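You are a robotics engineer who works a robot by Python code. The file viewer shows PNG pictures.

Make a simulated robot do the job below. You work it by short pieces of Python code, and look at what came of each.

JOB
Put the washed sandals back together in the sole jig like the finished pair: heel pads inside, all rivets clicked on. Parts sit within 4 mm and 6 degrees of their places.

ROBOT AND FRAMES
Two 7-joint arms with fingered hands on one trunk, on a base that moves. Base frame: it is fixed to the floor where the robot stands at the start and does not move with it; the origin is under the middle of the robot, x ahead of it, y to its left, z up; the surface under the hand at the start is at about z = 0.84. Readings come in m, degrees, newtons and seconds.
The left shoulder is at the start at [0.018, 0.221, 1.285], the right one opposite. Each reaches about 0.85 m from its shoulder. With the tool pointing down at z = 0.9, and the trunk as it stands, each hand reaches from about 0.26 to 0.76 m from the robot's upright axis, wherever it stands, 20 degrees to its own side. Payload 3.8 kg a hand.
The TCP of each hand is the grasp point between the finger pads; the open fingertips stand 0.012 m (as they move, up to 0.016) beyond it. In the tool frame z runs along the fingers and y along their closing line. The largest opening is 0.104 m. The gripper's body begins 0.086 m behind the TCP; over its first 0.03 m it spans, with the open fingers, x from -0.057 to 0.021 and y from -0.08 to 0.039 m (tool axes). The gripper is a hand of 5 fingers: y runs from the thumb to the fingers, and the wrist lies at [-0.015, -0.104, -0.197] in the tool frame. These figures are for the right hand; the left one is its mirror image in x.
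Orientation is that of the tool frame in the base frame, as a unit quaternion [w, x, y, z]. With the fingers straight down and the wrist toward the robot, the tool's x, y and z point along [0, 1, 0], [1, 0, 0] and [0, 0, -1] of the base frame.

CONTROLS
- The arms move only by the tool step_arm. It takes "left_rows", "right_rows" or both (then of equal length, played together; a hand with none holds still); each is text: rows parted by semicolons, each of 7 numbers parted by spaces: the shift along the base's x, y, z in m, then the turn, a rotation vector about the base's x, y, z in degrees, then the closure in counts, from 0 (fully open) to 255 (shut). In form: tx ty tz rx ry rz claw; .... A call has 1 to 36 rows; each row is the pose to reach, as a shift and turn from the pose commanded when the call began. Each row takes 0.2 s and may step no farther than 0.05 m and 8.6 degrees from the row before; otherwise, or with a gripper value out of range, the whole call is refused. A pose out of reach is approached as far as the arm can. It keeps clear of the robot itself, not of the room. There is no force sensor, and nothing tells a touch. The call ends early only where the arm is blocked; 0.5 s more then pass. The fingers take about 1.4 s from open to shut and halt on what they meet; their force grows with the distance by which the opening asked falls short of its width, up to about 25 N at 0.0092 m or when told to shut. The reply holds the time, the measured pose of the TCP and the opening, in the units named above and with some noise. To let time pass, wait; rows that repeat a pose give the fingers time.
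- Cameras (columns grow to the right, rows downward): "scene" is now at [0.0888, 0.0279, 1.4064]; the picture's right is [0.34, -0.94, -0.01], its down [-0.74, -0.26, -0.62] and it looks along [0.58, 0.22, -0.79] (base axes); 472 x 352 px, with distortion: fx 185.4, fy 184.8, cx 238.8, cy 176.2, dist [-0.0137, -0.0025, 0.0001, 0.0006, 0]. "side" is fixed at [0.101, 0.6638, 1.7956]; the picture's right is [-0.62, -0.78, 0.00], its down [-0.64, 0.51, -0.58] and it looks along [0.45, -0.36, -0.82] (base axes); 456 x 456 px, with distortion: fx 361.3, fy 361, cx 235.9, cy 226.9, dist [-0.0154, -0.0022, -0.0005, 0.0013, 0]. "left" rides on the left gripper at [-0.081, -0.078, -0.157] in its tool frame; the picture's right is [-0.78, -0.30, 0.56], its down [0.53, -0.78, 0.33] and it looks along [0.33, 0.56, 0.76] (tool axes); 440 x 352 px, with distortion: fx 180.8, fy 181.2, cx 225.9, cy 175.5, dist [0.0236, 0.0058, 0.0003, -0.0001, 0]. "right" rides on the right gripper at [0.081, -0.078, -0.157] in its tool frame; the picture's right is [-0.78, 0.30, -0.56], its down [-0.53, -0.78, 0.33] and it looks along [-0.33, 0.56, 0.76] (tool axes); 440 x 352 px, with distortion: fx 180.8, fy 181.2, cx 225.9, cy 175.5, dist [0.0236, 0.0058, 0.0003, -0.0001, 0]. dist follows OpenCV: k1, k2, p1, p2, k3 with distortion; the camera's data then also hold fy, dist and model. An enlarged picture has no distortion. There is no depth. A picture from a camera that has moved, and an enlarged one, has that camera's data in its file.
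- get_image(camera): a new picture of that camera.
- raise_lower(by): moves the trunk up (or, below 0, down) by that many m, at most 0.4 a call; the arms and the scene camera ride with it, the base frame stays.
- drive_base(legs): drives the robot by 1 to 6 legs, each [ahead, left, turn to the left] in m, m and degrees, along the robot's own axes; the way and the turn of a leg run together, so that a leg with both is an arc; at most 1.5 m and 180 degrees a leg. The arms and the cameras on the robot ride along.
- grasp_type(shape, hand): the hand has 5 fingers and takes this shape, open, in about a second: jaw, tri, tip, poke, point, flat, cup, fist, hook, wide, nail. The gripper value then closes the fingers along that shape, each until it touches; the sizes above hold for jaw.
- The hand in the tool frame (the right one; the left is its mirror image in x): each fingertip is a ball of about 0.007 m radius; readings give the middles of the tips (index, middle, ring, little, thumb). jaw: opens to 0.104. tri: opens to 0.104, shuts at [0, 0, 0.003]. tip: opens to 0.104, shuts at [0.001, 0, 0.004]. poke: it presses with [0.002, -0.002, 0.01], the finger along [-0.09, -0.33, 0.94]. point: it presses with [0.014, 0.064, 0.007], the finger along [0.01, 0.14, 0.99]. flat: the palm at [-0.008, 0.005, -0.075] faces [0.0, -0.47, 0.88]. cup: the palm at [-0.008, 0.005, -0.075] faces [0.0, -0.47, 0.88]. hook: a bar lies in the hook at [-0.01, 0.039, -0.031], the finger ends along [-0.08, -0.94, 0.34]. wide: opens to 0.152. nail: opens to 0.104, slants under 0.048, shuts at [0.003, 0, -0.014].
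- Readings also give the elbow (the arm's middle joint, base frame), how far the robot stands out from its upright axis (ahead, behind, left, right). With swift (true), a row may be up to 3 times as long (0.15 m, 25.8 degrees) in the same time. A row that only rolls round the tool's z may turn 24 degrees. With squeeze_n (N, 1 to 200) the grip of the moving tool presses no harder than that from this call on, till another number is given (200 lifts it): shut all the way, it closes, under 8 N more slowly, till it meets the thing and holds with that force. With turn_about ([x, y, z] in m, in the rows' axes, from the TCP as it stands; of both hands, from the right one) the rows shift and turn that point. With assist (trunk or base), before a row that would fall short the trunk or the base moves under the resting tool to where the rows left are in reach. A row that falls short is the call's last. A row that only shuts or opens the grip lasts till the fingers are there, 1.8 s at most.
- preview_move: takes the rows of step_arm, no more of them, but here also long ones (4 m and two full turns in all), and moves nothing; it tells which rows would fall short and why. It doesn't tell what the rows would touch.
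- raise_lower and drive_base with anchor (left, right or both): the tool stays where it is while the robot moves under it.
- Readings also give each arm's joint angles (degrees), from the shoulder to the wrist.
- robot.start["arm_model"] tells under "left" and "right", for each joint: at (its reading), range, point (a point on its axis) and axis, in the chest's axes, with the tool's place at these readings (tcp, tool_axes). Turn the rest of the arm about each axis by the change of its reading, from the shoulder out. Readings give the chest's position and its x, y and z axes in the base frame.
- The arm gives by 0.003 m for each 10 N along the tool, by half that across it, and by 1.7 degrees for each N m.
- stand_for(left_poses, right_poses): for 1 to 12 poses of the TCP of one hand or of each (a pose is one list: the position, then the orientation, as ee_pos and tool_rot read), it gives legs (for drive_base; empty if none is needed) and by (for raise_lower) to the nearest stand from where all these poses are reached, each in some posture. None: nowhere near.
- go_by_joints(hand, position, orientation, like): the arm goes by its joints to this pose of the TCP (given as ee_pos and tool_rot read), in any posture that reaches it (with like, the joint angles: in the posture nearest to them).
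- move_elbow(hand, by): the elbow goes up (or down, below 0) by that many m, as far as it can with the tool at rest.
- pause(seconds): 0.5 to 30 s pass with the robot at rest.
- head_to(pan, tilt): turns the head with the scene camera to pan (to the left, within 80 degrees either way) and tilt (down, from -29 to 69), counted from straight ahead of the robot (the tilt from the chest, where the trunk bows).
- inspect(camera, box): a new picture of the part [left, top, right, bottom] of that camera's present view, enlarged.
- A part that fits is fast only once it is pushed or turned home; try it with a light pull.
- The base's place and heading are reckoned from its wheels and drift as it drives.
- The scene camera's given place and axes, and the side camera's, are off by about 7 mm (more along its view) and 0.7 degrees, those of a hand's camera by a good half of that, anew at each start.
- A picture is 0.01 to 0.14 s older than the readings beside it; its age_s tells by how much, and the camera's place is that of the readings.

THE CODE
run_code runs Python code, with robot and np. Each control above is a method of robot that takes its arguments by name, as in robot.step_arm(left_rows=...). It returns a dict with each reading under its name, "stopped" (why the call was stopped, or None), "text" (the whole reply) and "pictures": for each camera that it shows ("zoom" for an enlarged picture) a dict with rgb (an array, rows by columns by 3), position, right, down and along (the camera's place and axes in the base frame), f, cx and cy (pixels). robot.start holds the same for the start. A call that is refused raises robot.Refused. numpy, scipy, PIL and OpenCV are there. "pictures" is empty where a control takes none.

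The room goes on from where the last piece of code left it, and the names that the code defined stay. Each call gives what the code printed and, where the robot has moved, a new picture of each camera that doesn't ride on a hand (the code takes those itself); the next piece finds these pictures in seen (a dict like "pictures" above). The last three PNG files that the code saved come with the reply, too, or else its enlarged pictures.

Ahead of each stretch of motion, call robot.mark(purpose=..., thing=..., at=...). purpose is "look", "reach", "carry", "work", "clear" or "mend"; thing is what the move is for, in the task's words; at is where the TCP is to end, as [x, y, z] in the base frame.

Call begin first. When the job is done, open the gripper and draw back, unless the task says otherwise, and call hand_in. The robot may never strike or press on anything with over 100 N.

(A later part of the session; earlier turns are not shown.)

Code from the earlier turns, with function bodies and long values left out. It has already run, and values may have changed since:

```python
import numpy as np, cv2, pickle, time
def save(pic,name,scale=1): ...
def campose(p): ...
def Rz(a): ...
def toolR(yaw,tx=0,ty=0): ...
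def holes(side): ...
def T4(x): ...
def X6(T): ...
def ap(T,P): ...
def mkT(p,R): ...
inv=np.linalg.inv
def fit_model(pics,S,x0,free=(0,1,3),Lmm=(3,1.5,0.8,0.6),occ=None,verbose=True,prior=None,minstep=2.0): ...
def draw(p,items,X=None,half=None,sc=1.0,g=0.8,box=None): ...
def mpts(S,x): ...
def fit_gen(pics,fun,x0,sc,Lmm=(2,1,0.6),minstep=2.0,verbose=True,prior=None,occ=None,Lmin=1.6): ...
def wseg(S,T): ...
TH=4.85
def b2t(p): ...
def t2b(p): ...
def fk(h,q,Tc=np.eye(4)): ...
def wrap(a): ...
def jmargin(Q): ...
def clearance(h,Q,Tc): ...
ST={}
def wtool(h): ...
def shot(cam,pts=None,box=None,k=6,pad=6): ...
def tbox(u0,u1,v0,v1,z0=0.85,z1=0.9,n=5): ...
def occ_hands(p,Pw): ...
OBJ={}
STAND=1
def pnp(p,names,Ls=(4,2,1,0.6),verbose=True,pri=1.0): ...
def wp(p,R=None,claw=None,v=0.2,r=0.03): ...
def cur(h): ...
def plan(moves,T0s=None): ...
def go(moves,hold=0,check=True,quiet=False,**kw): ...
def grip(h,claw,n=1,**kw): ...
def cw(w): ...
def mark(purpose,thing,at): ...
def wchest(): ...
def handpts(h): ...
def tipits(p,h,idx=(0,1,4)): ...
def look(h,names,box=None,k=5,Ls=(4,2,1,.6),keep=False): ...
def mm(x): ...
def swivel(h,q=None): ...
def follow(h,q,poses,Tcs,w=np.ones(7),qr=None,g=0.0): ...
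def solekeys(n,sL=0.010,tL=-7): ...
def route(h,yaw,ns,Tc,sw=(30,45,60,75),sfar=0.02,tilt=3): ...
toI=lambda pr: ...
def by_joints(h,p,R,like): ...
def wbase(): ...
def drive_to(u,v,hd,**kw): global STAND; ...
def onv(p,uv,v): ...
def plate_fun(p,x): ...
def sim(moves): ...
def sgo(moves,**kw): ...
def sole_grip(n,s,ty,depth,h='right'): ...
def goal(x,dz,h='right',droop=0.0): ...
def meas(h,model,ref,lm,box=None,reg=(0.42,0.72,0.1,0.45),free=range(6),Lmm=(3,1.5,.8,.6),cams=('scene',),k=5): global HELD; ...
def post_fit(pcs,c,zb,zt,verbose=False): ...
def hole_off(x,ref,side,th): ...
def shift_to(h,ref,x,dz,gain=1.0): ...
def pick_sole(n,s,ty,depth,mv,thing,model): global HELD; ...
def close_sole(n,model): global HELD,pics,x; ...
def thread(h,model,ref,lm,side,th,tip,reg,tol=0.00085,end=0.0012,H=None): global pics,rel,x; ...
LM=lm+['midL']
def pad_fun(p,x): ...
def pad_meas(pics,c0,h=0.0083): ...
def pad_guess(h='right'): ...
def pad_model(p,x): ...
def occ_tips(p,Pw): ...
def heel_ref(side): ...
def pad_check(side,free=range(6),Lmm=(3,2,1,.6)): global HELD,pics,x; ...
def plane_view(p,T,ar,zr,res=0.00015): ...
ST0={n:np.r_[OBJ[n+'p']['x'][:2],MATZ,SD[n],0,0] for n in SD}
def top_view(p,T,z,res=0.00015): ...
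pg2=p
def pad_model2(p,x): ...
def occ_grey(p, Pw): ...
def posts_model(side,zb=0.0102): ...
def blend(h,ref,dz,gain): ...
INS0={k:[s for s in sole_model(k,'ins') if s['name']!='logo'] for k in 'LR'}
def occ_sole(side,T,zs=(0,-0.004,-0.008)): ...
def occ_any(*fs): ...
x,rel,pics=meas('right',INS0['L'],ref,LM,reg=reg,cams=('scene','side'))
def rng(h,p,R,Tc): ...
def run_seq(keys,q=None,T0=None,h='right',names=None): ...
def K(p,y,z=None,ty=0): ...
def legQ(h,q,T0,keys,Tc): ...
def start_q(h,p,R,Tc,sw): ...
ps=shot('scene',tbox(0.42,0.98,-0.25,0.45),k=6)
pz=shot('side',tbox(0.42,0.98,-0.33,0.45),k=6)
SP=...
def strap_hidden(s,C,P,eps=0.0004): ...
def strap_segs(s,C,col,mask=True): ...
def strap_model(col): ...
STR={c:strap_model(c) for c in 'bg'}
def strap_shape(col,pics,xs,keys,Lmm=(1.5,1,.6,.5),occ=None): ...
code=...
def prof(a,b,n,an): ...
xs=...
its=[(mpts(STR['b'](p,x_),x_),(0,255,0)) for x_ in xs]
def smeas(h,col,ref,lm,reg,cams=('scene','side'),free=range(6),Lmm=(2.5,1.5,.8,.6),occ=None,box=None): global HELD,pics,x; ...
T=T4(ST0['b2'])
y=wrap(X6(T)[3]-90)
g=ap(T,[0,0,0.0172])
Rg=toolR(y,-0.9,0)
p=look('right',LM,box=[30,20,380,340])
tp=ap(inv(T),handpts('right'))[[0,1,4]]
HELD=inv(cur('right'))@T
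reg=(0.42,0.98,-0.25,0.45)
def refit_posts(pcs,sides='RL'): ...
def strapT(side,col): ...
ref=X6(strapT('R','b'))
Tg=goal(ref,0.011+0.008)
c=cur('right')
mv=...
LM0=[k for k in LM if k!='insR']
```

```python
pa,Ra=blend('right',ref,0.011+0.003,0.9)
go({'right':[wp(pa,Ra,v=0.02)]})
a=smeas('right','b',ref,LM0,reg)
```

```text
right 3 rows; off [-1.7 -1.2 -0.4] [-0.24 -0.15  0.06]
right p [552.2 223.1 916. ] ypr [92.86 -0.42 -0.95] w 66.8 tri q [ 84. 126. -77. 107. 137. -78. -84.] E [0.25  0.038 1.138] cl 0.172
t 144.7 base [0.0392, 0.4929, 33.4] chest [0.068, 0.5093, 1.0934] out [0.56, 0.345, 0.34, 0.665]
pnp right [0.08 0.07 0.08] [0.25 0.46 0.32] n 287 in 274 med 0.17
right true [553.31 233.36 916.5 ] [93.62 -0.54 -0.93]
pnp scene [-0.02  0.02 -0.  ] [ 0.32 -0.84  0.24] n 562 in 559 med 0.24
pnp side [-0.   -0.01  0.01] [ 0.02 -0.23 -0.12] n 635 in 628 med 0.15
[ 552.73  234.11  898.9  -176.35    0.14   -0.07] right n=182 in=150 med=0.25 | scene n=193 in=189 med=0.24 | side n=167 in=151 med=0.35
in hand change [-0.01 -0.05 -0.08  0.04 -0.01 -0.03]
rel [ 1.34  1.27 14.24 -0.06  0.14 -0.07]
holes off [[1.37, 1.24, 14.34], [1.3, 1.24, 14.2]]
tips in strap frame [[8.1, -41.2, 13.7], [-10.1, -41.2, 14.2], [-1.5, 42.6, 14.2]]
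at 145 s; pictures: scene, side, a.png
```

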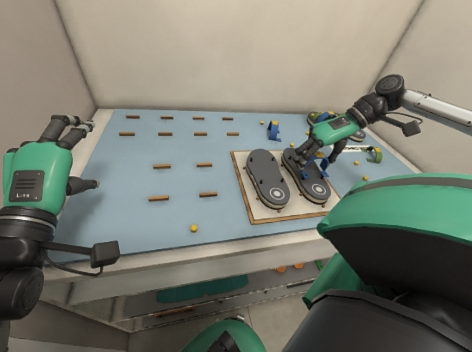

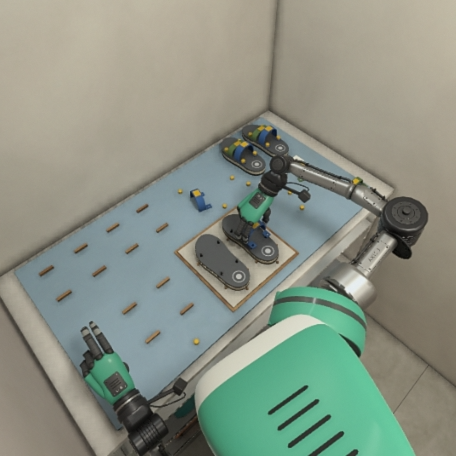

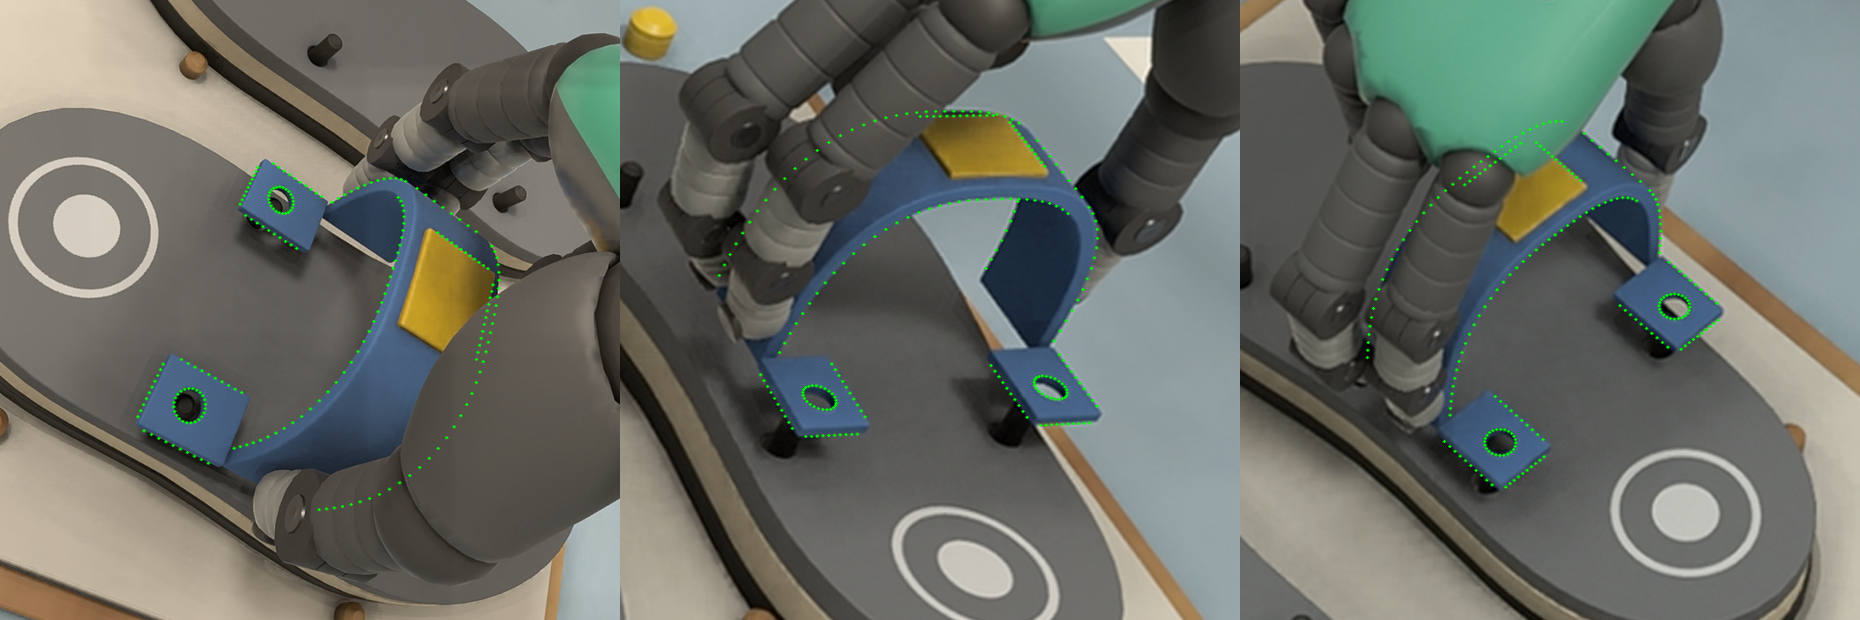

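```python
MLOG=[]
_go0=go; _look0=look
def go(moves,**kw):
    pl=plan(moves); q0={h:np.array(ST[h+'_joint angles']) for h in moves}
    r=_go0(moves,**kw)
    for h,(st,rows) in pl.items(): MLOG.append(dict(h=h,start=st,rows=rows,q0=q0[h],q1=np.array(ST[h+'_joint angles']),read=wtool(h),true=None,Tc=wchest(),stand=STAND))
    return r
def look(h,*a,**k):
    p=_look0(h,*a,**k); e=[m for m in MLOG if m['h']==h]
    if e and e[-1]['true'] is None: e[-1]['true']=cur(h)
    return p
pa,Ra=blend('right',ref,0.011+0.001,0.7); pb=pa-[0,0,0.004]
go({'right':[wp(pa,Ra,v=0.012,r=0.0005),wp(pb,Ra,v=0.012)]})
a=smeas('right','b',ref,LM0,reg)
print({k:v for k,v in ST.items() if k.startswith('right')})
```

```text
right 5 rows; off [ 0.4 -1.3  1.8] [ 0.52  0.03 -0.25]
right p [553.4 222.7 911.6] ypr [92.65 -1.04 -1.  ] w 66.8 tri q [ 84. 126. -78. 107. 137. -77. -84.] E [0.251 0.038 1.137] cl 0.166
t 146.2 base [0.0391, 0.4929, 33.4] chest [0.0679, 0.5093, 1.0934] out [0.56, 0.345, 0.34, 0.667]
pnp right [ 0.12  0.03 -0.07] [ 0.1   1.29 -0.1 ] n 287 in 278 med 0.17
right true [554.35 233.9  911.63] [93.55 -1.12 -1.03]
pnp scene [-0.01  0.02 -0.  ] [ 0.29 -0.86  0.24] n 574 in 571 med 0.23
pnp side [-0.   -0.01  0.01] [ 0.02 -0.23 -0.12] n 636 in 628 med 0.15
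[ 553.78  234.81  894.05 -176.41   -0.41   -0.02] right n=182 in=148 med=0.27 | scene n=191 in=188 med=0.25 | side n=166 in=141 med=0.35
in hand change [-0.    0.01  0.01  0.01  0.03 -0.05]
rel [ 0.24  0.64  9.38 -0.12 -0.41 -0.02]
holes off [[0.3, 0.58, 9.18], [0.18, 0.59, 9.6]]
tips in strap frame [[8.1, -41.2, 13.7], [-10.1, -41.2, 14.2], [-1.4, 42.6, 14.2]]
{'right_ee_pos': [0.553, 0.2236, 0.9111], 'right_tool_rot': [0.008, -0.025, 1.0, 0.009], 'right_grip_width': 0.0668, 'right_shape': 'tri', 'right_fingertips': [[0.0087, 0.042, 0.0043], [-0.0095, 0.042, 0.0041], [-0.0247, -0.0042, -0.0655], [-0.0369, -0.0052, -0.0699], [-0.0009, -0.0418, 0.0029]], 'right_joint angles': [83.9, 125.6, -77.8, 106.8, 137.2, -76.9, -84.2], 'right_elbow': [0.2466, 0.0589, 1.1372], "right joints allow a turn about the tool's z of": [60.0, -120.0]}
at 146 s; pictures: scene, side, a.png
```

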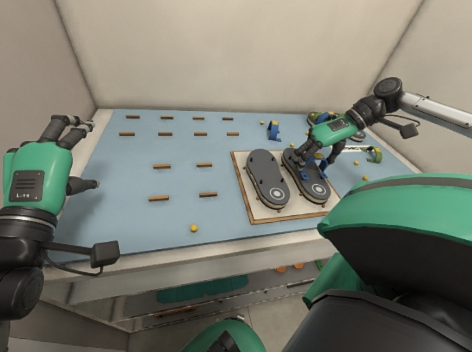

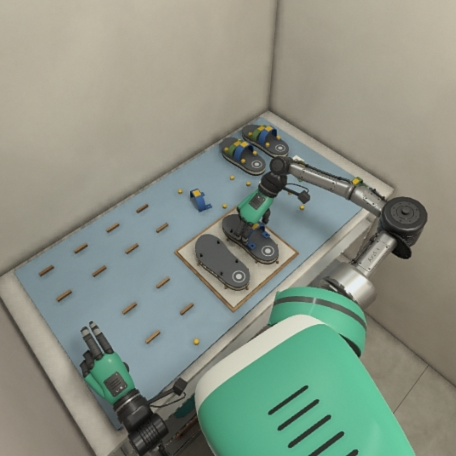

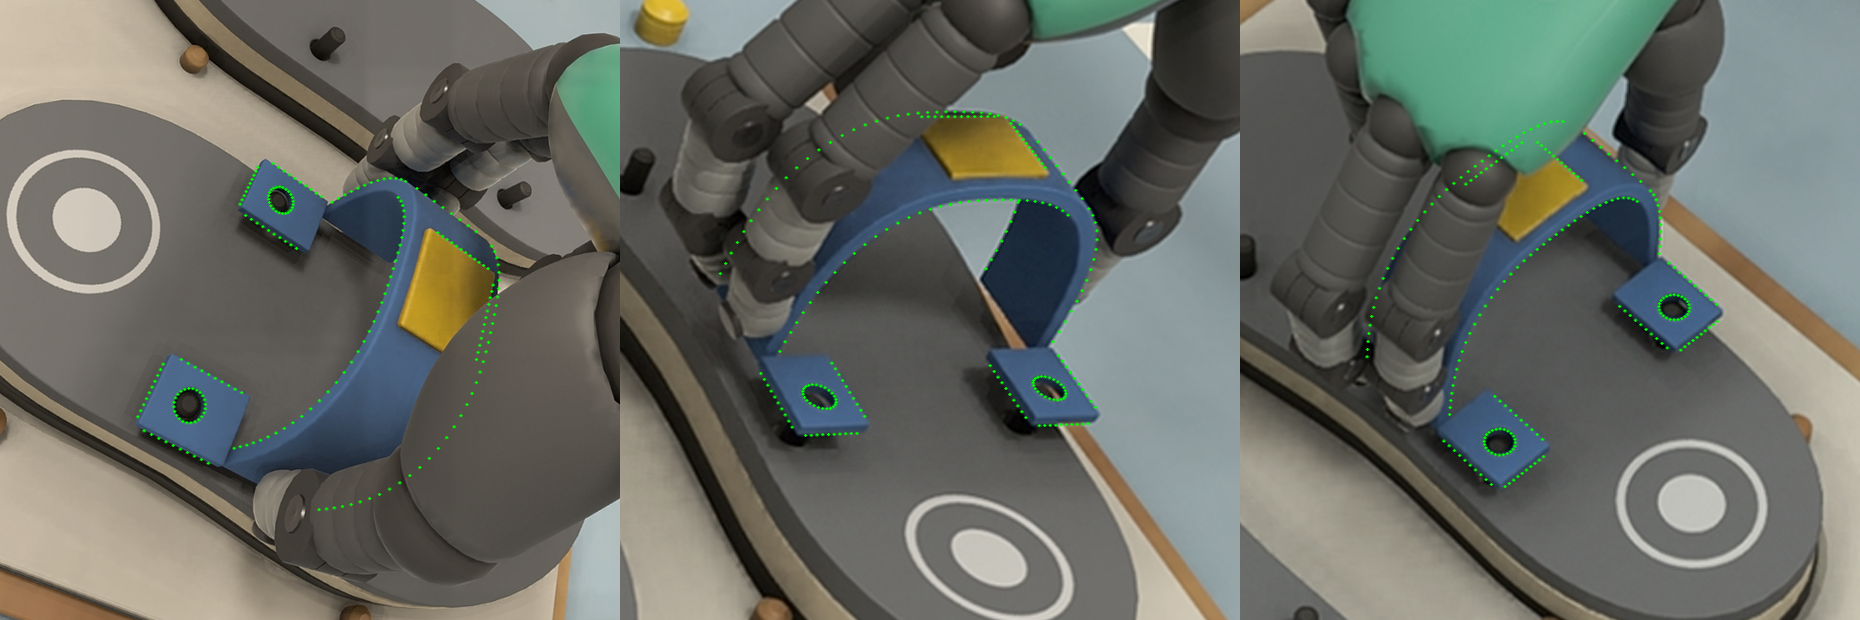

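```python
pc,Rc_=blend('right',ref,0.0005,0.6)
go({'right':[wp(pc,Rc_,v=0.025)]})
a=smeas('right','b',ref,LM0,reg)
```

```text
right 4 rows; off [-0.3  2.2 -0.9] [-0.23  0.11  0.05]
right p [553.3 225.4 901.8] ypr [92.77 -0.57 -0.89] w 66.7 tri q [ 84. 125. -79. 107. 136. -76. -84.] E [0.254 0.038 1.139] cl 0.158
t 147.3 base [0.0391, 0.4929, 33.4] chest [0.0675, 0.5094, 1.0935] out [0.56, 0.345, 0.34, 0.664]
pnp right [ 0.1   0.01 -0.03] [0.66 0.55 0.34] n 285 in 276 med 0.15
right true [554.72 235.75 902.19] [93.64 -0.64 -0.88]
pnp scene [-0.01  0.02 -0.  ] [ 0.31 -0.82  0.25] n 578 in 575 med 0.23
pnp side [-0.01 -0.01  0.01] [ 0.03 -0.23 -0.1 ] n 652 in 646 med 0.15
[ 554.25  236.3   884.94 -176.19    0.02   -0.09] right n=179 in=117 med=0.40 | scene n=181 in=175 med=0.25 | side n=163 in=156 med=0.29
in hand change [-0.11  0.21  0.34  0.13 -0.05  0.08]
rel [-0.33 -0.82  0.27  0.09  0.02 -0.09]
holes off [[-0.38, -0.77, 0.32], [-0.28, -0.77, 0.3]]
tips in strap frame [[7.7, -40.2, 13.6], [-10.1, -41.4, 13.8], [-1.2, 42.4, 13.9]]
at 147 s; pictures: scene, side, a.png
```

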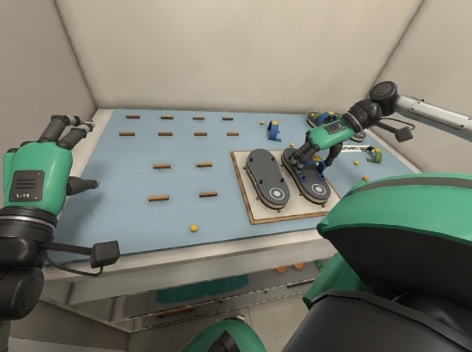

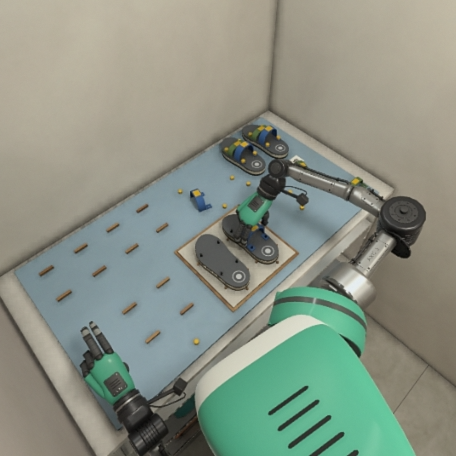

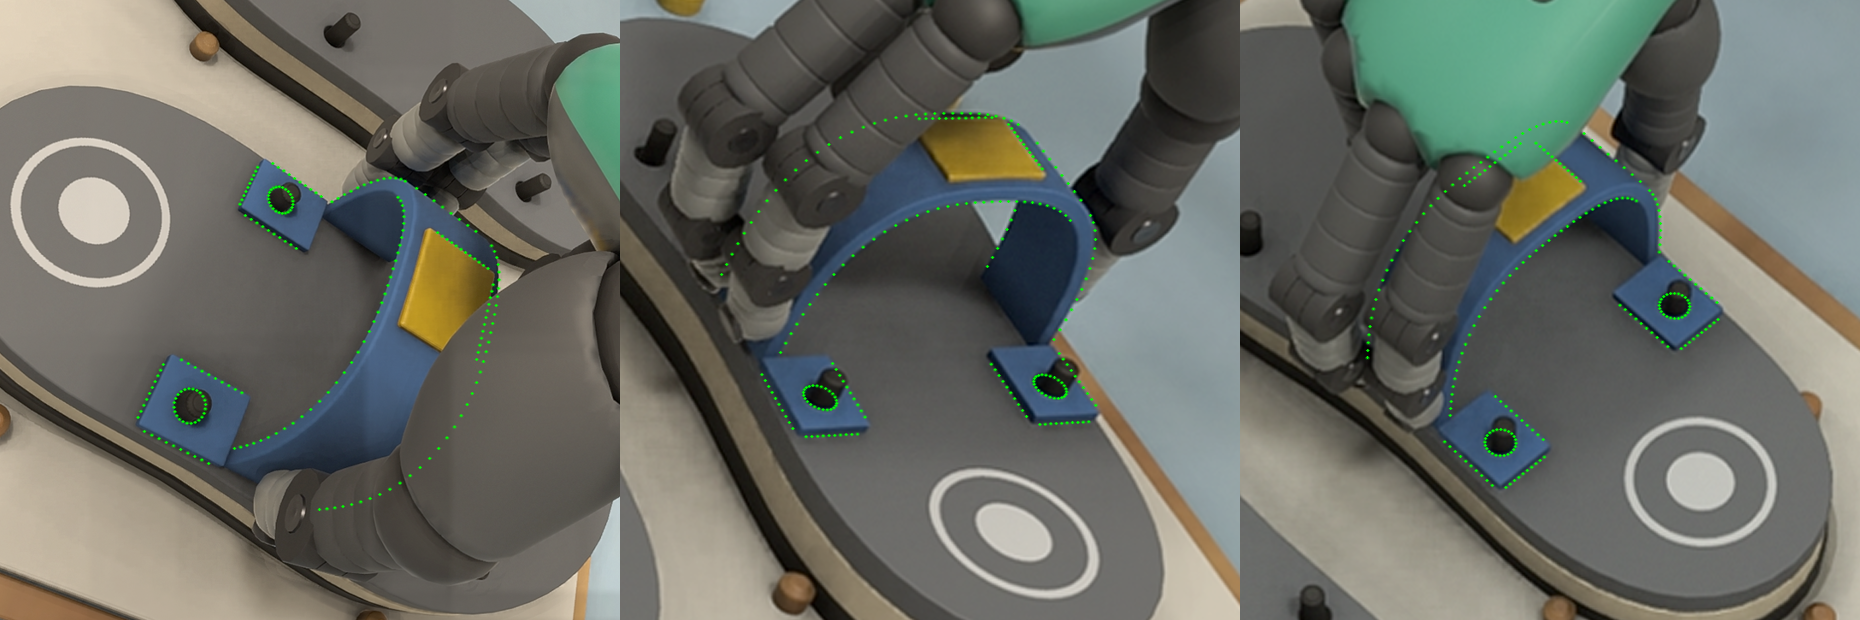

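```python
mark('clear','blue strap',cur('right')[:3,3])
grip('right',cw(0.098))
PLACED={'bR':x.copy()}
ps=shot('scene',tbox(0.42,0.98,-0.33,0.45),k=6); pnp(ps,LM0); pz=shot('side',tbox(0.42,0.98,-0.33,0.45),k=6); pnp(pz,LM0)
SP['g'].update(a=.0414,b=.032,th=.004,hw=.0104,x1=.0322,y0=.0251,y1=.0419,tz=.003,xh=.0234,yh=.0335,rh=.00375,pz=.0326,n=.027)
xg=[ST0[n]+[0,0,0.0008,0,0,0] for n in('g1','g2')]
for it in range(2):
    sg_,xg=strap_shape('g',[pg2,pz],xg,['a','b','n','hw','x1','y0','y1','xh','yh','px','py','pz'],Lmm=(1.5,1,.6)); SP['g']=sg_
save(np.hstack([cv2.resize(draw(q,[(mpts(STR['g'](q,x_),x_),(255,0,255))],X=x_[:3],half=0.06*q['f']/np.linalg.norm(q['Cc']-x_[:3]),sc=240/(0.06*q['f']/np.linalg.norm(q['Cc']-x_[:3]))),(480,480)) for q in(pg2,pz) for x_ in xg]),'a.png')
```

```text
right w 97.3 [[9.2, 53.7, 4.1], [-9.3, 55.9, 4.2], [-24.9, -6.0, -57.3], [-36.0, -7.7, -62.9], [0.9, -56.5, 1.7]]
pnp scene [ 0.02  0.03 -0.  ] [ 0.08 -0.74 -0.09] n 575 in 571 med 0.21
pnp side [ 0.01  0.   -0.01] [ 0.14 -0.05 -0.36] n 654 in 648 med 0.16
[  42.65   33.18   24.14   10.37   33.     24.88   41.9    24.13   33.39    7.38   11.17   33.53  680.37 -102.98   74.57  514.49 -187.97  184.87] right 272/351 0.25 | side 35/40 0.34
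{'a': np.float64(42.65), 'b': np.float64(33.18), 'th': 4.0, 'hw': np.float64(10.37), 'x1': np.float64(33.0), 'y0': np.float64(24.88), 'y1': np.float64(41.9), 'tz': 3.0, 'xh': np.float64(24.13), 'yh': np.float64(33.39), 'rh': 3.75, 'px': np.float64(7.38), 'py': np.float64(11.17), 'pz': np.float64(33.53), 'n': np.float64(24.14)}
[  42.69   33.21   24.06   10.37   33.     24.88   41.9    24.13   33.39    7.38   11.16   33.54  680.37 -102.97   74.57  514.49 -187.98  184.86] right 268/351 0.25 | side 35/41 0.35
{'a': np.float64(42.69), 'b': np.float64(33.21), 'th': 4.0, 'hw': np.float64(10.37), 'x1': np.float64(33.0), 'y0': np.float64(24.88), 'y1': np.float64(41.9), 'tz': 3.0, 'xh': np.float64(24.13), 'yh': np.float64(33.39), 'rh': 3.75, 'px': np.float64(7.38), 'py': np.float64(11.16), 'pz': np.float64(33.54), 'n': np.float64(24.06)}
at 149 s; pictures: scene, side, a.png
```

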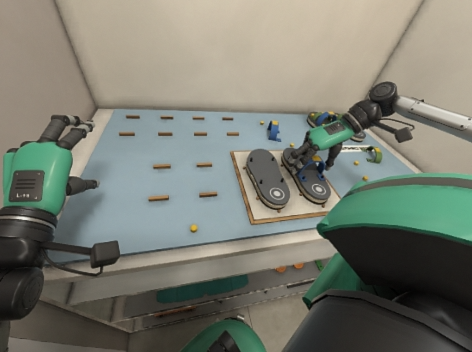

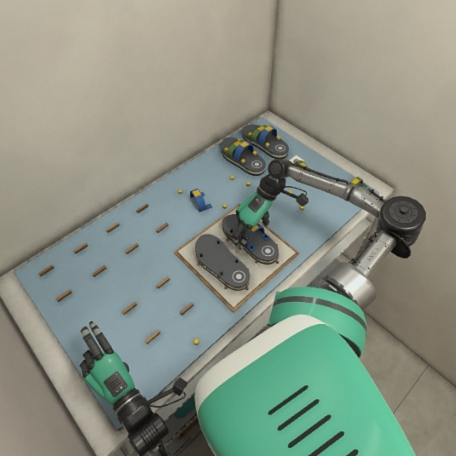

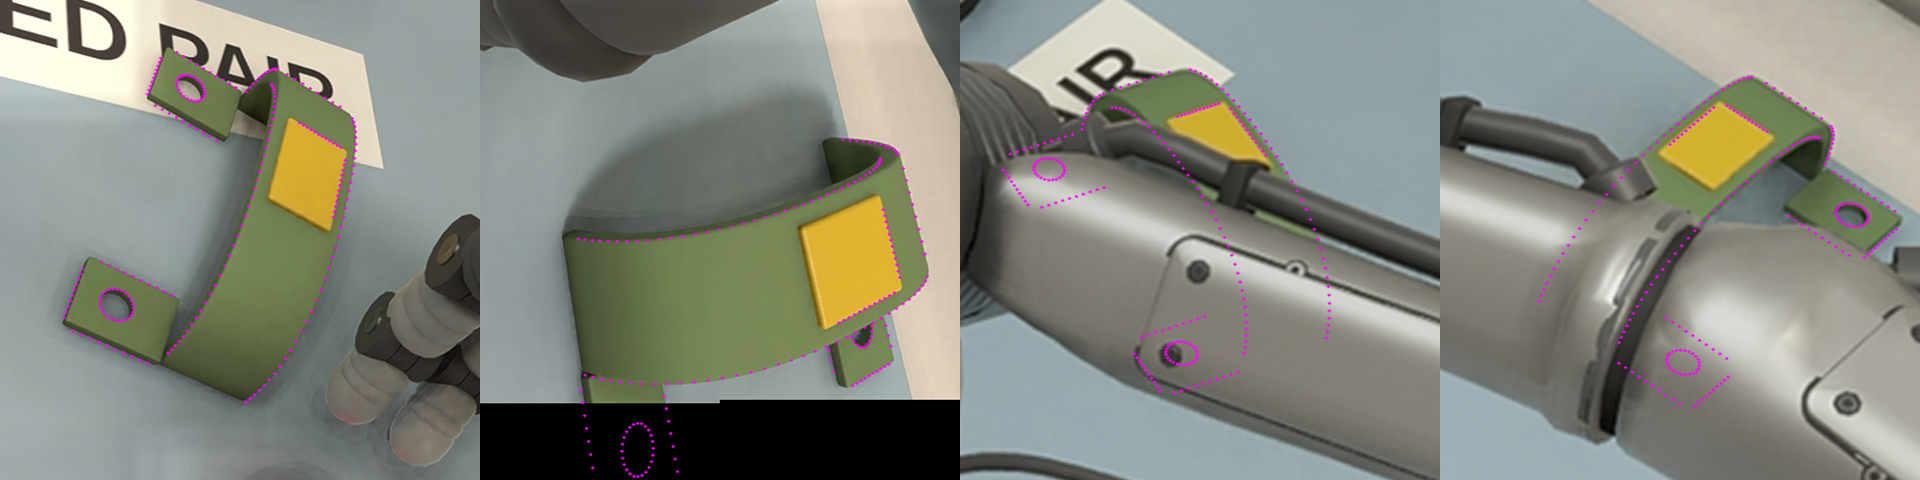

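```python
for n,x_ in zip(('g1','g2'),xg): ST0[n]=x_
T=T4(ST0['g2']); y=wrap(X6(T)[3]+90); g=ap(T,[0,0,0.0145]); Rg=toolR(y,-0.9,0); c=cur('right'); print(y,b2t(g))
def trial(h,wps,q0,T0):
    pl=plan({h:wps},{h:T0}); rows=pl[h][1]; Q=follow(h,q0,[(r[0],r[1]) for r in rows],wchest()); f=fk(h,Q,wchest())
    return Q,np.linalg.norm(f['p']-np.array([r[0] for r in rows]),axis=1).max(),clearance(h,Q,wchest()).min()
q0=np.array(ST['right_joint angles']); t=strapT('R','g')[:3,3]+[0,0,0.0145]
for um,vm,ym in((0.55,0.0,0),(0.62,0.0,0),(0.62,0.05,20),(0.6,-0.08,0),(0.65,-0.05,0),(0.58,-0.1,-10),(0.66,0.02,10)):
    w=[wp(np.r_[c[:2,3],0.965],c[:3,:3],v=0.12,r=0.012),wp(t2b([um,vm,0.96]),toolR(TH+ym),v=0.22,r=0.06),wp(np.r_[g[:2],0.92],Rg,v=0.2,r=0.02),wp(g+[0,0,0.02],Rg,v=0.08)]
    Q,e,cl=trial('right',w,q0,c)
    w2=[wp(np.r_[g[:2],0.925],Rg,v=0.12,r=0.025),wp(t2b([um,vm,0.965]),toolR(TH+ym),v=0.22,r=0.06),wp(np.r_[t[:2],0.965],toolR(TH+89),v=0.2,r=0.012),wp(t+[0,0,0.02],v=0.08)]
    Q2,e2,cl2=trial('right',w2,Q[-1],mkT(g,Rg))
    print((um,vm,ym),len(Q),Q[-1].round(),'sw %.0f jm %.0f/%.0f e %.4f cl %.3f'%(swivel('right',Q[-1]),jmargin(Q).min(),jmargin(Q[-1]),e,cl),'|',len(Q2),Q2[-1].round(),'sw %.0f jm %.0f/%.0f e %.4f cl %.3f'%(swivel('right',Q2[-1]),jmargin(Q2).min(),jmargin(Q2[-1]),e2,cl2))
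```

```text
-85.13827268499122 [ 0.4968 -0.2308  0.8656]
(0.55, 0.0, 0) 30 [ 45. 134. -93.  81.  98. -40.  80.] sw 138 jm 0/13 e 0.0782 cl 0.032 | 30 [101. 116. -84.  99. 127. -85. -77.] sw 77 jm 0/30 e 0.0732 cl 0.032
(0.62, 0.0, 0) 30 [ 12. 133. -94.  81. 140. -22.  61.] sw 170 jm 0/14 e 0.0227 cl 0.032 | 30 [ 82. 118. -74.  99. 136. -80. -82.] sw 87 jm 0/28 e 0.0264 cl 0.032
(0.62, 0.05, 20) 30 [ 13. 133. -94.  81. 138. -22.  62.] sw 169 jm 0/14 e 0.0372 cl 0.032 | 30 [ 84. 118. -75.  99. 135. -80. -81.] sw 86 jm 0/29 e 0.0408 cl 0.032
(0.6, -0.08, 0) 30 [ 10. 133. -94.  81. 144. -21.  59.] sw 172 jm 1/14 e 0.0000 cl 0.032 | 30 [ 81. 118. -73.  99. 136. -79. -82.] sw 88 jm 1/28 e 0.0000 cl 0.032
(0.65, -0.05, 0) 30 [ 13. 133. -94.  81. 139. -22.  62.] sw 170 jm 3/14 e 0.0000 cl 0.032 | 30 [ 81. 118. -73.  99. 136. -79. -82.] sw 88 jm 2/28 e 0.0000 cl 0.032
(0.58, -0.1, -10) 30 [ 10. 133. -94.  81. 144. -21.  58.] sw 172 jm 1/14 e 0.0000 cl 0.032 | 30 [ 81. 118. -73.  99. 136. -79. -82.] sw 88 jm 0/28 e 0.0000 cl 0.032
(0.66, 0.02, 10) 30 [ 13. 133. -94.  81. 138. -23.  63.] sw 169 jm 0/14 e 0.0002 cl 0.032 | 30 [ 81. 118. -73.  99. 136. -79. -82.] sw 88 jm 0/28 e 0.0045 cl 0.032
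at 149 s; pictures: none, as the robot has not moved
```

```python
res=[]
for um in(0.55,0.6,0.66):
  for vm in(0.05,-0.04,-0.12,-0.18):
    for ym in(-30,0,25,50):
        w=[wp(np.r_[c[:2,3],0.965],c[:3,:3],v=0.12,r=0.012),wp(t2b([um,vm,0.945]),toolR(TH+ym),v=0.22,r=0.06),wp(np.r_[g[:2],0.92],Rg,v=0.2,r=0.02),wp(g+[0,0,0.02],Rg,v=0.08)]
        Q,e,cl=trial('right',w,q0,c); res.append((round(jmargin(Q).min(),1),um,vm,ym,len(Q),Q[-1].round().tolist(),round(swivel('right',Q[-1])),round(e,4),round(cl,3)))
for r in sorted(res,reverse=True)[:10]: print(r)
```

```text
(np.float64(10.0), 0.66, -0.18, -30, 30, [16.0, 133.0, -94.0, 81.0, 134.0, -24.0, 65.0], 167, np.float64(0.0), np.float64(0.032))
(np.float64(9.6), 0.66, -0.18, 0, 30, [15.0, 133.0, -94.0, 81.0, 136.0, -23.0, 64.0], 168, np.float64(0.0), np.float64(0.032))
(np.float64(7.8), 0.6, -0.18, 0, 30, [11.0, 133.0, -94.0, 81.0, 143.0, -22.0, 60.0], 172, np.float64(0.0), np.float64(0.032))
(np.float64(7.6), 0.66, -0.12, -30, 30, [14.0, 133.0, -94.0, 81.0, 137.0, -23.0, 63.0], 169, np.float64(0.0), np.float64(0.032))
(np.float64(7.5), 0.66, -0.12, 0, 30, [13.0, 133.0, -94.0, 81.0, 139.0, -22.0, 62.0], 169, np.float64(0.0), np.float64(0.032))
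(np.float64(7.5), 0.6, -0.18, 25, 30, [11.0, 133.0, -94.0, 81.0, 143.0, -21.0, 59.0], 172, np.float64(0.0), np.float64(0.032))
(np.float64(7.3), 0.66, -0.12, 25, 30, [12.0, 133.0, -94.0, 81.0, 141.0, -22.0, 61.0], 171, np.float64(0.0), np.float64(0.032))
(np.float64(7.1), 0.6, -0.18, -30, 30, [12.0, 133.0, -94.0, 81.0, 141.0, -22.0, 61.0], 171, np.float64(0.0), np.float64(0.032))
(np.float64(7.0), 0.66, -0.12, 50, 32, [17.0, 133.0, -94.0, 81.0, 132.0, -24.0, 66.0], 166, np.float64(0.0), np.float64(0.032))
(np.float64(5.2), 0.55, -0.18, 25, 30, [9.0, 133.0, -94.0, 81.0, 147.0, -21.0, 57.0], 174, np.float64(0.0), np.float64(0.032))
at 149 s; pictures: none, as the robot has not moved
```

```python
mv={'right':[wp(np.r_[c[:2,3],0.968],c[:3,:3],v=0.12,r=0.012),wp(t2b([0.64,-0.13,0.952]),toolR(TH-10),claw=cw(0.102),v=0.22,r=0.06),wp(np.r_[g[:2],0.925],Rg,v=0.2,r=0.02),wp(g+[0,0,0.022],Rg,v=0.08)]}
mark('reach','green strap',g)
sgo(mv)
print(swivel('right'))
p=look('right',LM0,box=[30,20,380,340],k=5)
ps=shot('scene',tbox(0.42,0.98,-0.33,0.45),k=6); pnp(ps,LM0); pz=shot('side',tbox(0.42,0.98,-0.33,0.45),k=6); pnp(pz,LM0)
save(draw(p,tipits(p,'right')+[(mpts(STR['g'](p,ST0['g2']),ST0['g2']),(255,0,255))],sc=0.7),'a.png')
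```

```text
sim right 30 rows q [ 13. 133. -94.  81. 139. -23.  62.] sw 169 cl min 0.032 end 0.032 jm min 7 end 14 d 0.510
right 30 rows; off [-1.4 -2.   1.2] [ 0.06  0.36 -0.04]
right p [ 505.3 -199.7  888.9] ypr [-86.05  -0.88  -0.35] w 100.2 tri q [ 15. 133. -94.  81. 137. -24.  62.] E [0.353 0.117 1.256] cl 0.023
t 155.4 base [0.0391, 0.4929, 33.4] chest [0.067, 0.5107, 1.0908] out [0.56, 0.345, 0.34, 0.898]
167.58038799045724
pnp right [-0.08 -0.05  0.01] [ 0.17  2.12 -0.82] n 40 in 40 med 0.14
right true [ 512.22 -188.41  887.94] [-85.28  -0.8   -0.32]
pnp scene [-0.01  0.04 -0.02] [ 0.23 -0.77  0.02] n 713 in 711 med 0.18
pnp side [ 0.01  0.01 -0.01] [ 0.16  0.04 -0.31] n 795 in 788 med 0.14
at 155 s; pictures: scene, side, a.png
```

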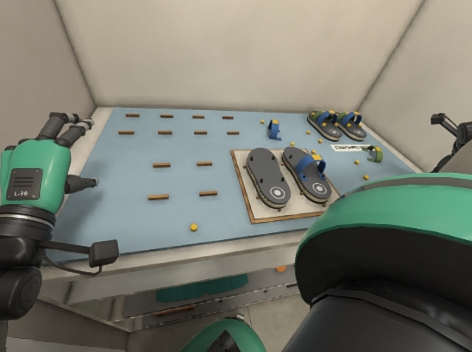

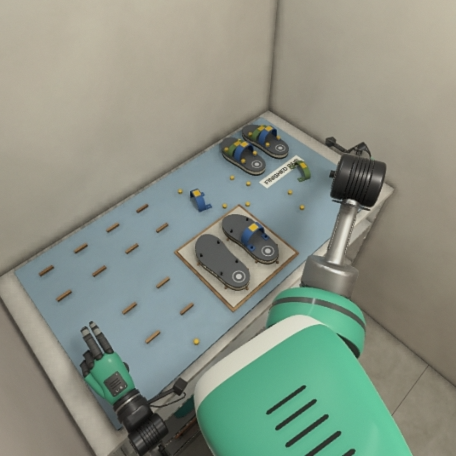

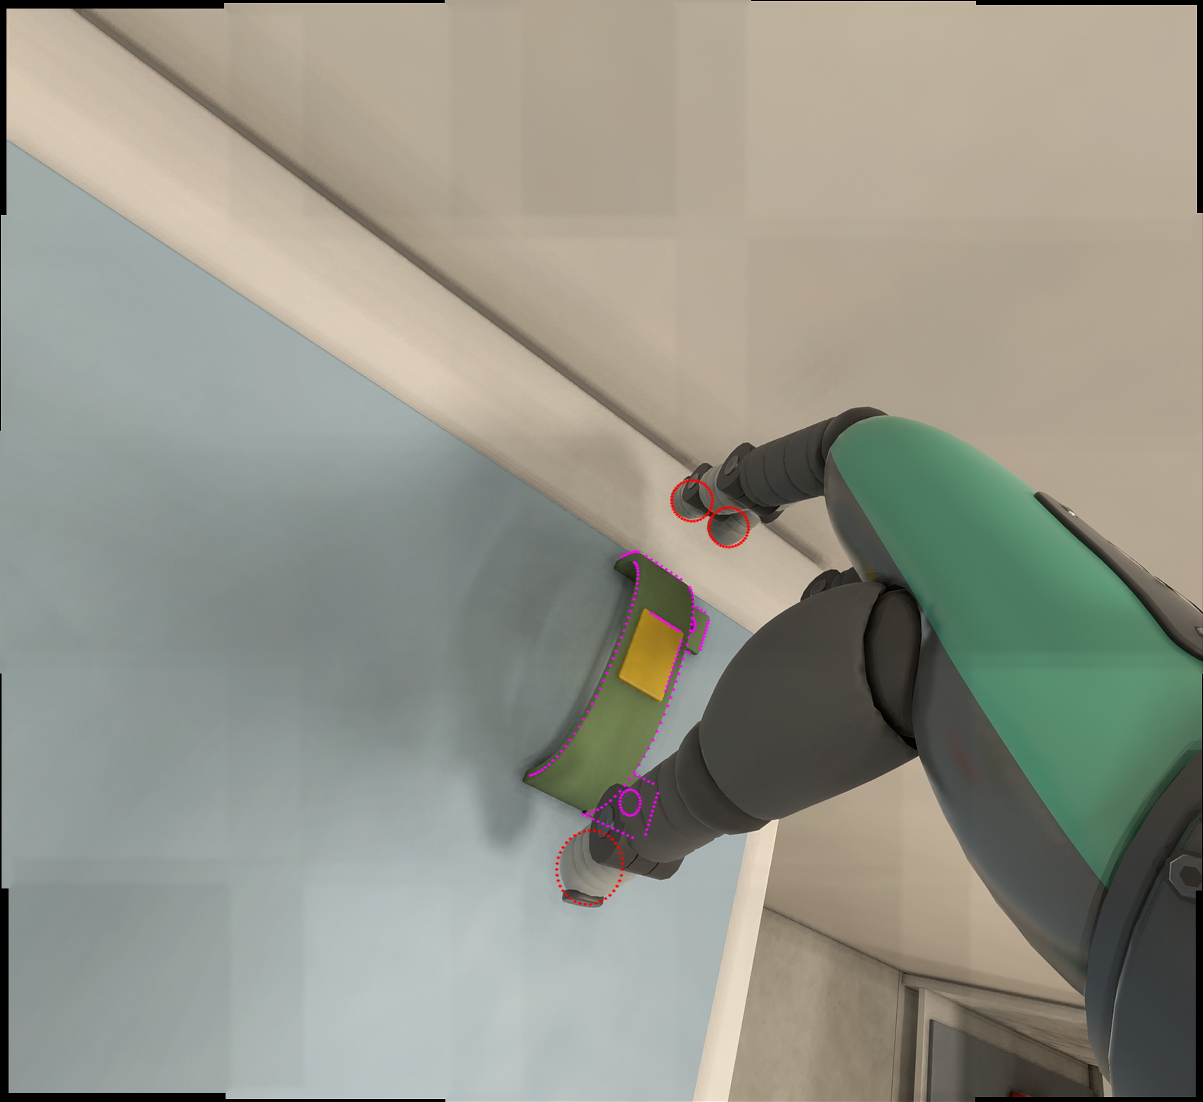

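```python
sg_,xg1=strap_shape('g',[pg2,ps,pz],[ST0['g1']],['a','b','n','th','hw','x1','y0','y1','xh','yh','px','py','pz'],Lmm=(1,.6,.5))
xr=fit_model([p],STR['g'],ST0['g2'],free=(0,1,2,3),occ=occ_hands,Lmm=(2,1,.6))
xr=fit_model([p],STR['g'],ST0['g2'],free=(0,1,3),occ=occ_hands,Lmm=(2,1,.6))
print((ap(inv(T4(xr)),handpts('right'))*1000).round(1)[[0,1,4]])
x_=xg1[0]; sv=SP['g']; SP['g']=sg_
save(np.hstack([cv2.resize(draw(q,[(mpts(STR['g'](q,x_),x_),(255,0,255))],X=x_[:3],half=0.06*q['f']/np.linalg.norm(q['Cc']-x_[:3]),sc=300/(0.06*q['f']/np.linalg.norm(q['Cc']-x_[:3]))),(600,600)) for q in(pg2,ps,pz)]),'a.png')
```

```text
[  42.57   32.15   25.04    4.69   10.33   33.42   24.98   41.79   24.6    33.38    7.37   12.04   32.63  680.32 -103.4    74.49] right 181/223 0.23 | scene 188/229 0.28 | side 184/226 0.17
{'a': np.float64(42.57), 'b': np.float64(32.15), 'th': np.float64(4.69), 'hw': np.float64(10.33), 'x1': np.float64(33.42), 'y0': np.float64(24.98), 'y1': np.float64(41.79), 'tz': 3.0, 'xh': np.float64(24.6), 'yh': np.float64(33.38), 'rh': 3.75, 'px': np.float64(7.37), 'py': np.float64(12.04), 'pz': np.float64(32.63), 'n': np.float64(25.04)}
[ 512.33 -191.1   846.59  184.41    0.      0.  ] right n=134 in=82 med=0.48
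[ 514.48 -188.25  851.14  184.99    0.      0.  ] right n=132 in=63 med=0.75
[[ -5.8  56.5  34.5]
 [ 11.8  57.4  33.6]
 [  1.6 -58.9  34.1]]
at 155 s; pictures: a.png
```

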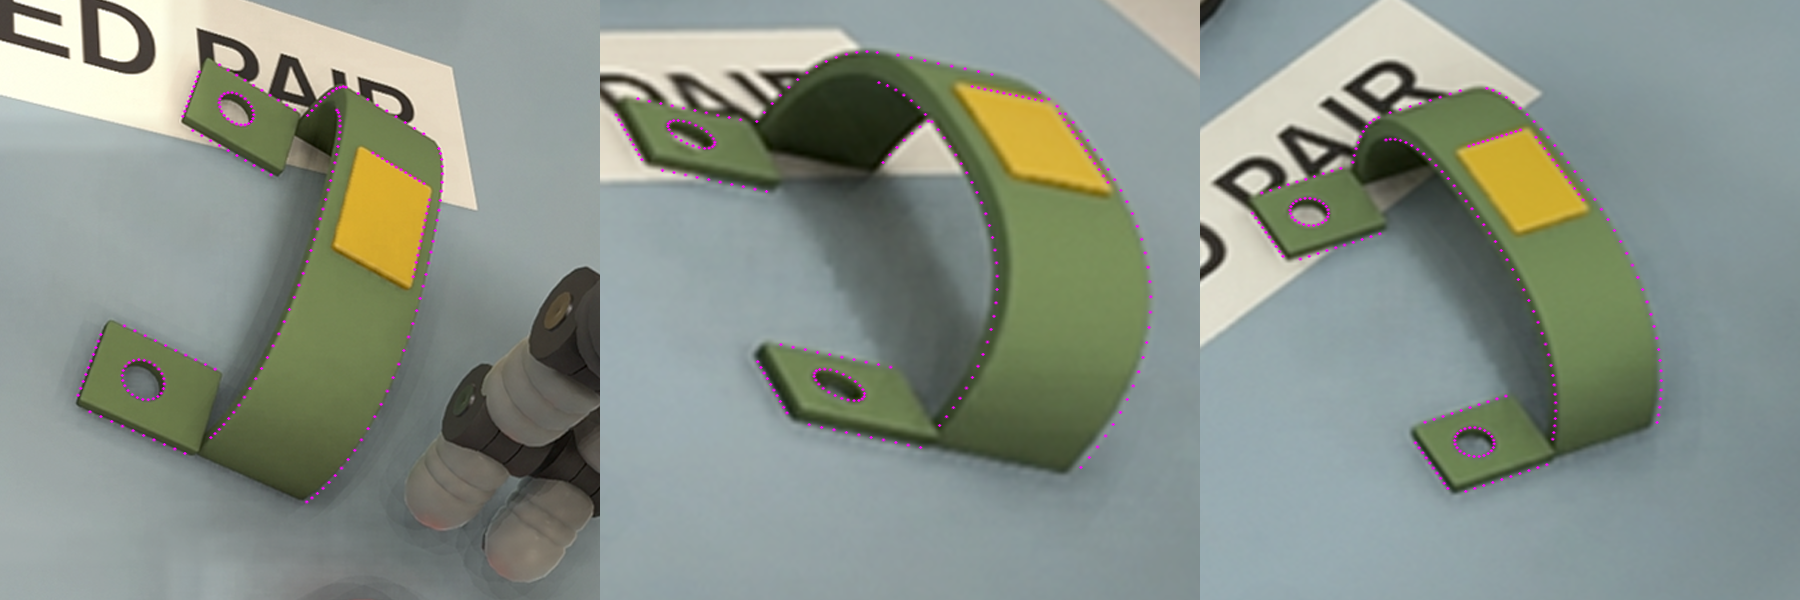

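```python
code=open('/workdir/lib13.py').read()
code=code.replace("def strap_shape(col,pics,xs,keys,Lmm=(1.5,1,.6,.5),occ=None):","def strap_shape_old(col,pics,xs,keys,Lmm=(1.5,1,.6,.5),occ=None):")
code+='''
def strap_shape(col,pics,xs,keys,Lmm=(1.5,1,.6,.5),occ=None,s0=None,use=None):
    s0=dict(s0 or SP[col]); masks={}; nk=len(keys)
    def fun(p,y):
        s=dict(s0); s.update(zip(keys,y[:nk])); out=[]
        for j,x in enumerate(xs):
            o=y[nk+6*j:nk+6*j+6]; T=T4(o); C=ap(inv(T),campose(p)[1]); k=(id(p),j)
            S=strap_segs(s,C,col,mask=k not in masks)
            if k not in masks: masks[k]=[a['m']&(use is None or use(p,j)) for a in S]
            out+=wseg([dict(a,m=m) for a,m in zip(S,masks[k])],T)
        return out
    y0=np.r_[[s0[k] for k in keys],np.ravel(xs)]; sc=np.r_[[1e-3]*nk,np.tile([1e-3,1e-3,1e-3,.5,.5,.5],len(xs))]
    y=fit_gen(pics,fun,y0,sc,Lmm=Lmm,occ=occ or occ_hands,prior=sc*3)
    s=dict(s0); s.update(zip(keys,y[:nk])); print({k:round(float(v)*1000,2) for k,v in s.items()})
    return s,[y[nk+6*j:nk+6*j+6] for j in range(len(xs))]
'''
SPk={k:dict(v) for k,v in SP.items()}; open('/workdir/lib13.py','w').write(code); exec(code); SP=SPk
s1,x1_=strap_shape('g',[pg2,ps,pz],[xg1[0]],['a','b','n','th','hw','x1','y0','y1','xh','yh','px','py','pz','tz'],Lmm=(1.5,1,.6,.5))
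s1,x1_=strap_shape('g',[pg2,ps,pz],x1_,['a','b','n','th','hw','x1','y0','y1','xh','yh','px','py','pz','tz'],Lmm=(1,.6,.5),s0=s1)
x_=x1_[0]; SP['g']=s1
save(np.hstack([cv2.resize(draw(q,[(mpts(STR['g'](q,x_),x_),(255,0,255))],X=x_[:3],half=0.06*q['f']/np.linalg.norm(q['Cc']-x_[:3]),sc=300/(0.06*q['f']/np.linalg.norm(q['Cc']-x_[:3]))),(600,600)) for q in(pg2,ps,pz)]),'a.png')
```

```text
[  42.13   32.06   25.73    4.77   10.38   33.29   24.87   41.94   24.27   33.38    7.16   11.78   32.88    2.51  680.62 -103.24  850.96   74.6    -0.12
   -0.8 ] right 193/226 0.21 | scene 200/229 0.20 | side 184/229 0.15
{'a': 42.13, 'b': 32.06, 'th': 4.77, 'hw': 10.38, 'x1': 33.29, 'y0': 24.87, 'y1': 41.94, 'tz': 2.51, 'xh': 24.27, 'yh': 33.38, 'rh': 3.75, 'px': 7.16, 'py': 11.78, 'pz': 32.88, 'n': 25.73}
[  42.14   32.07   25.71    4.8    10.37   33.29   24.86   41.94   24.27   33.38    7.16   11.78   32.89    2.51  680.62 -103.23  850.95   74.6    -0.13
   -0.82] right 193/226 0.21 | scene 202/229 0.20 | side 183/228 0.15
{'a': 42.14, 'b': 32.07, 'th': 4.8, 'hw': 10.37, 'x1': 33.29, 'y0': 24.86, 'y1': 41.94, 'tz': 2.51, 'xh': 24.27, 'yh': 33.38, 'rh': 3.75, 'px': 7.16, 'py': 11.78, 'pz': 32.89, 'n': 25.71}
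at 155 s; pictures: a.png
```

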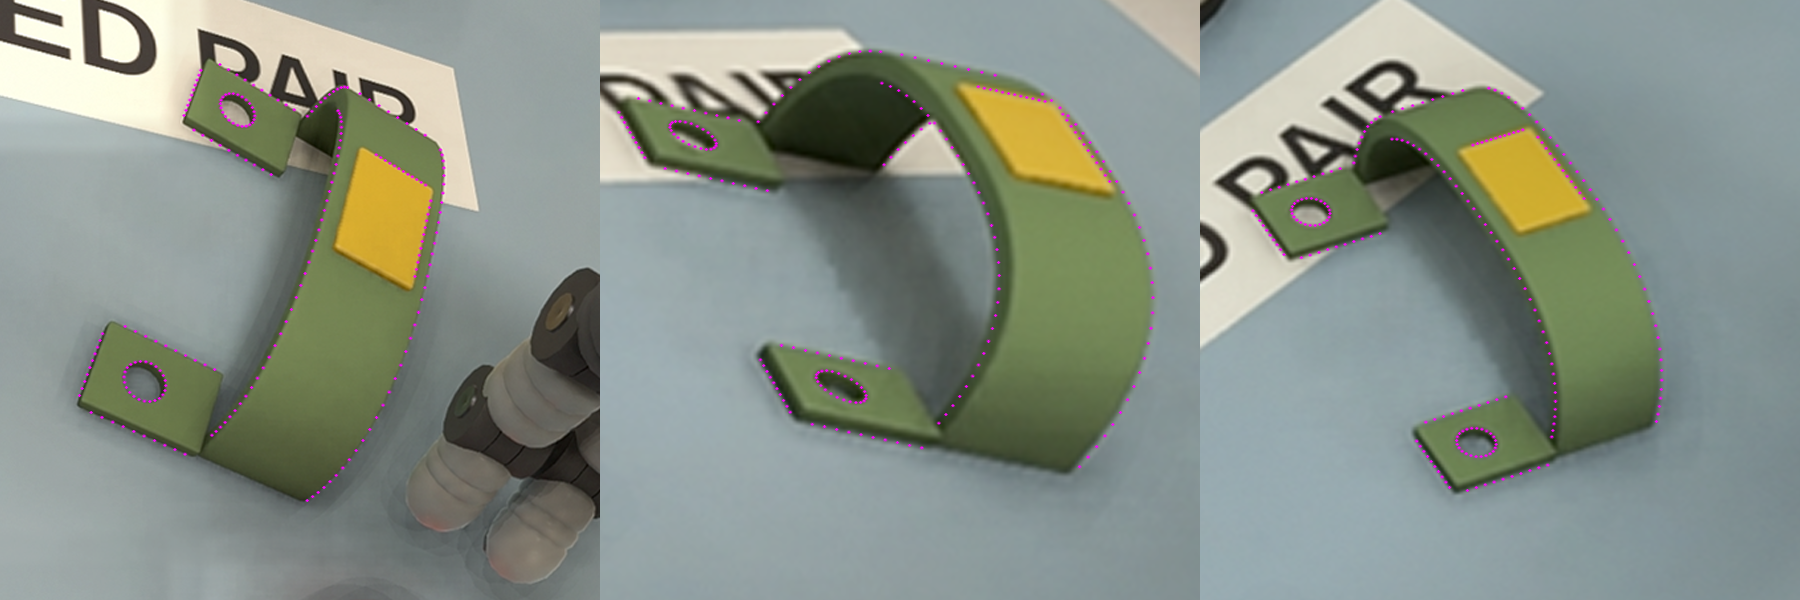

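```python
ST0['g1']=x1_[0]
xr=fit_model([p],STR['g'],np.r_[ST0['g2'][:2],0.85095,ST0['g2'][3],0,-0.8],free=(0,1,2,3),occ=occ_hands,Lmm=(2,1,.6),prior=[.01,.01,.001,3,1,1])
T=T4(np.r_[xr[:4],0,0]); print((ap(inv(T),handpts('right'))*1000).round(1)[[0,1,4]])
assert abs(xr[2]-0.851)<0.003
y=wrap(xr[3]+90); g=ap(T,[0,0,0.0148]); g[2]=max(g[2],0.865); Rg=toolR(y,-0.9,0)
sgo({'right':[wp(g+[0,0,0.009],Rg,v=0.05,r=0.004),wp(g,Rg,v=0.04)]})
p=look('right',LM0,box=[30,20,380,340])
xr=fit_model([p],STR['g'],xr,free=(0,1,2,3),occ=occ_hands,Lmm=(2,1,.6),prior=[.01,.01,.001,3,1,1]); T=T4(xr)
tp=ap(inv(T4(np.r_[xr[:4],0,0])),handpts('right'))[[0,1,4]]; print((tp*1000).round(1))
save(draw(p,tipits(p,'right')+[(mpts(STR['g'](p,xr),xr),(255,0,255))],X=xr[:3],half=330,sc=1.5),'a.png')
```

```text
[ 513.82 -188.26  850.77  185.45    0.     -0.8 ] right n=135 in=51 med=1.15
[[ -6.   56.6  34.9]
 [ 11.6  57.3  33.9]
 [  0.5 -58.9  34.4]]
sim right 5 rows q [ 14. 131. -94.  81. 136. -21.  64.] sw 169 cl min 0.032 end 0.032 jm min 14 end 16 d 0.512
right 5 rows; off [-0.1  0.8 -0.5] [ 0.02 -0.16  0.38]
right p [ 506.8 -198.8  866.1] ypr [-84.94  -0.98   0.14] w 100.2 tri q [ 14. 131. -94.  81. 136. -21.  64.] E [0.361 0.111 1.245] cl 0.023
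t 156.6 base [0.0392, 0.4929, 33.4] chest [0.0671, 0.5106, 1.0908] out [0.56, 0.345, 0.34, 0.899]
pnp right [-0.04 -0.02  0.01] [-0.14  0.97 -0.57] n 40 in 40 med 0.07
right true [ 513.4  -188.78  865.41] [-84.16  -0.94   0.15]
[ 513.39 -188.56  850.57  185.98    0.     -0.8 ] right n=103 in=51 med=0.71
[[ -8.2  56.8  12.8]
 [  9.3  57.7  11.7]
 [ -0.6 -58.6  12. ]]
at 157 s; pictures: scene, side, a.png
```

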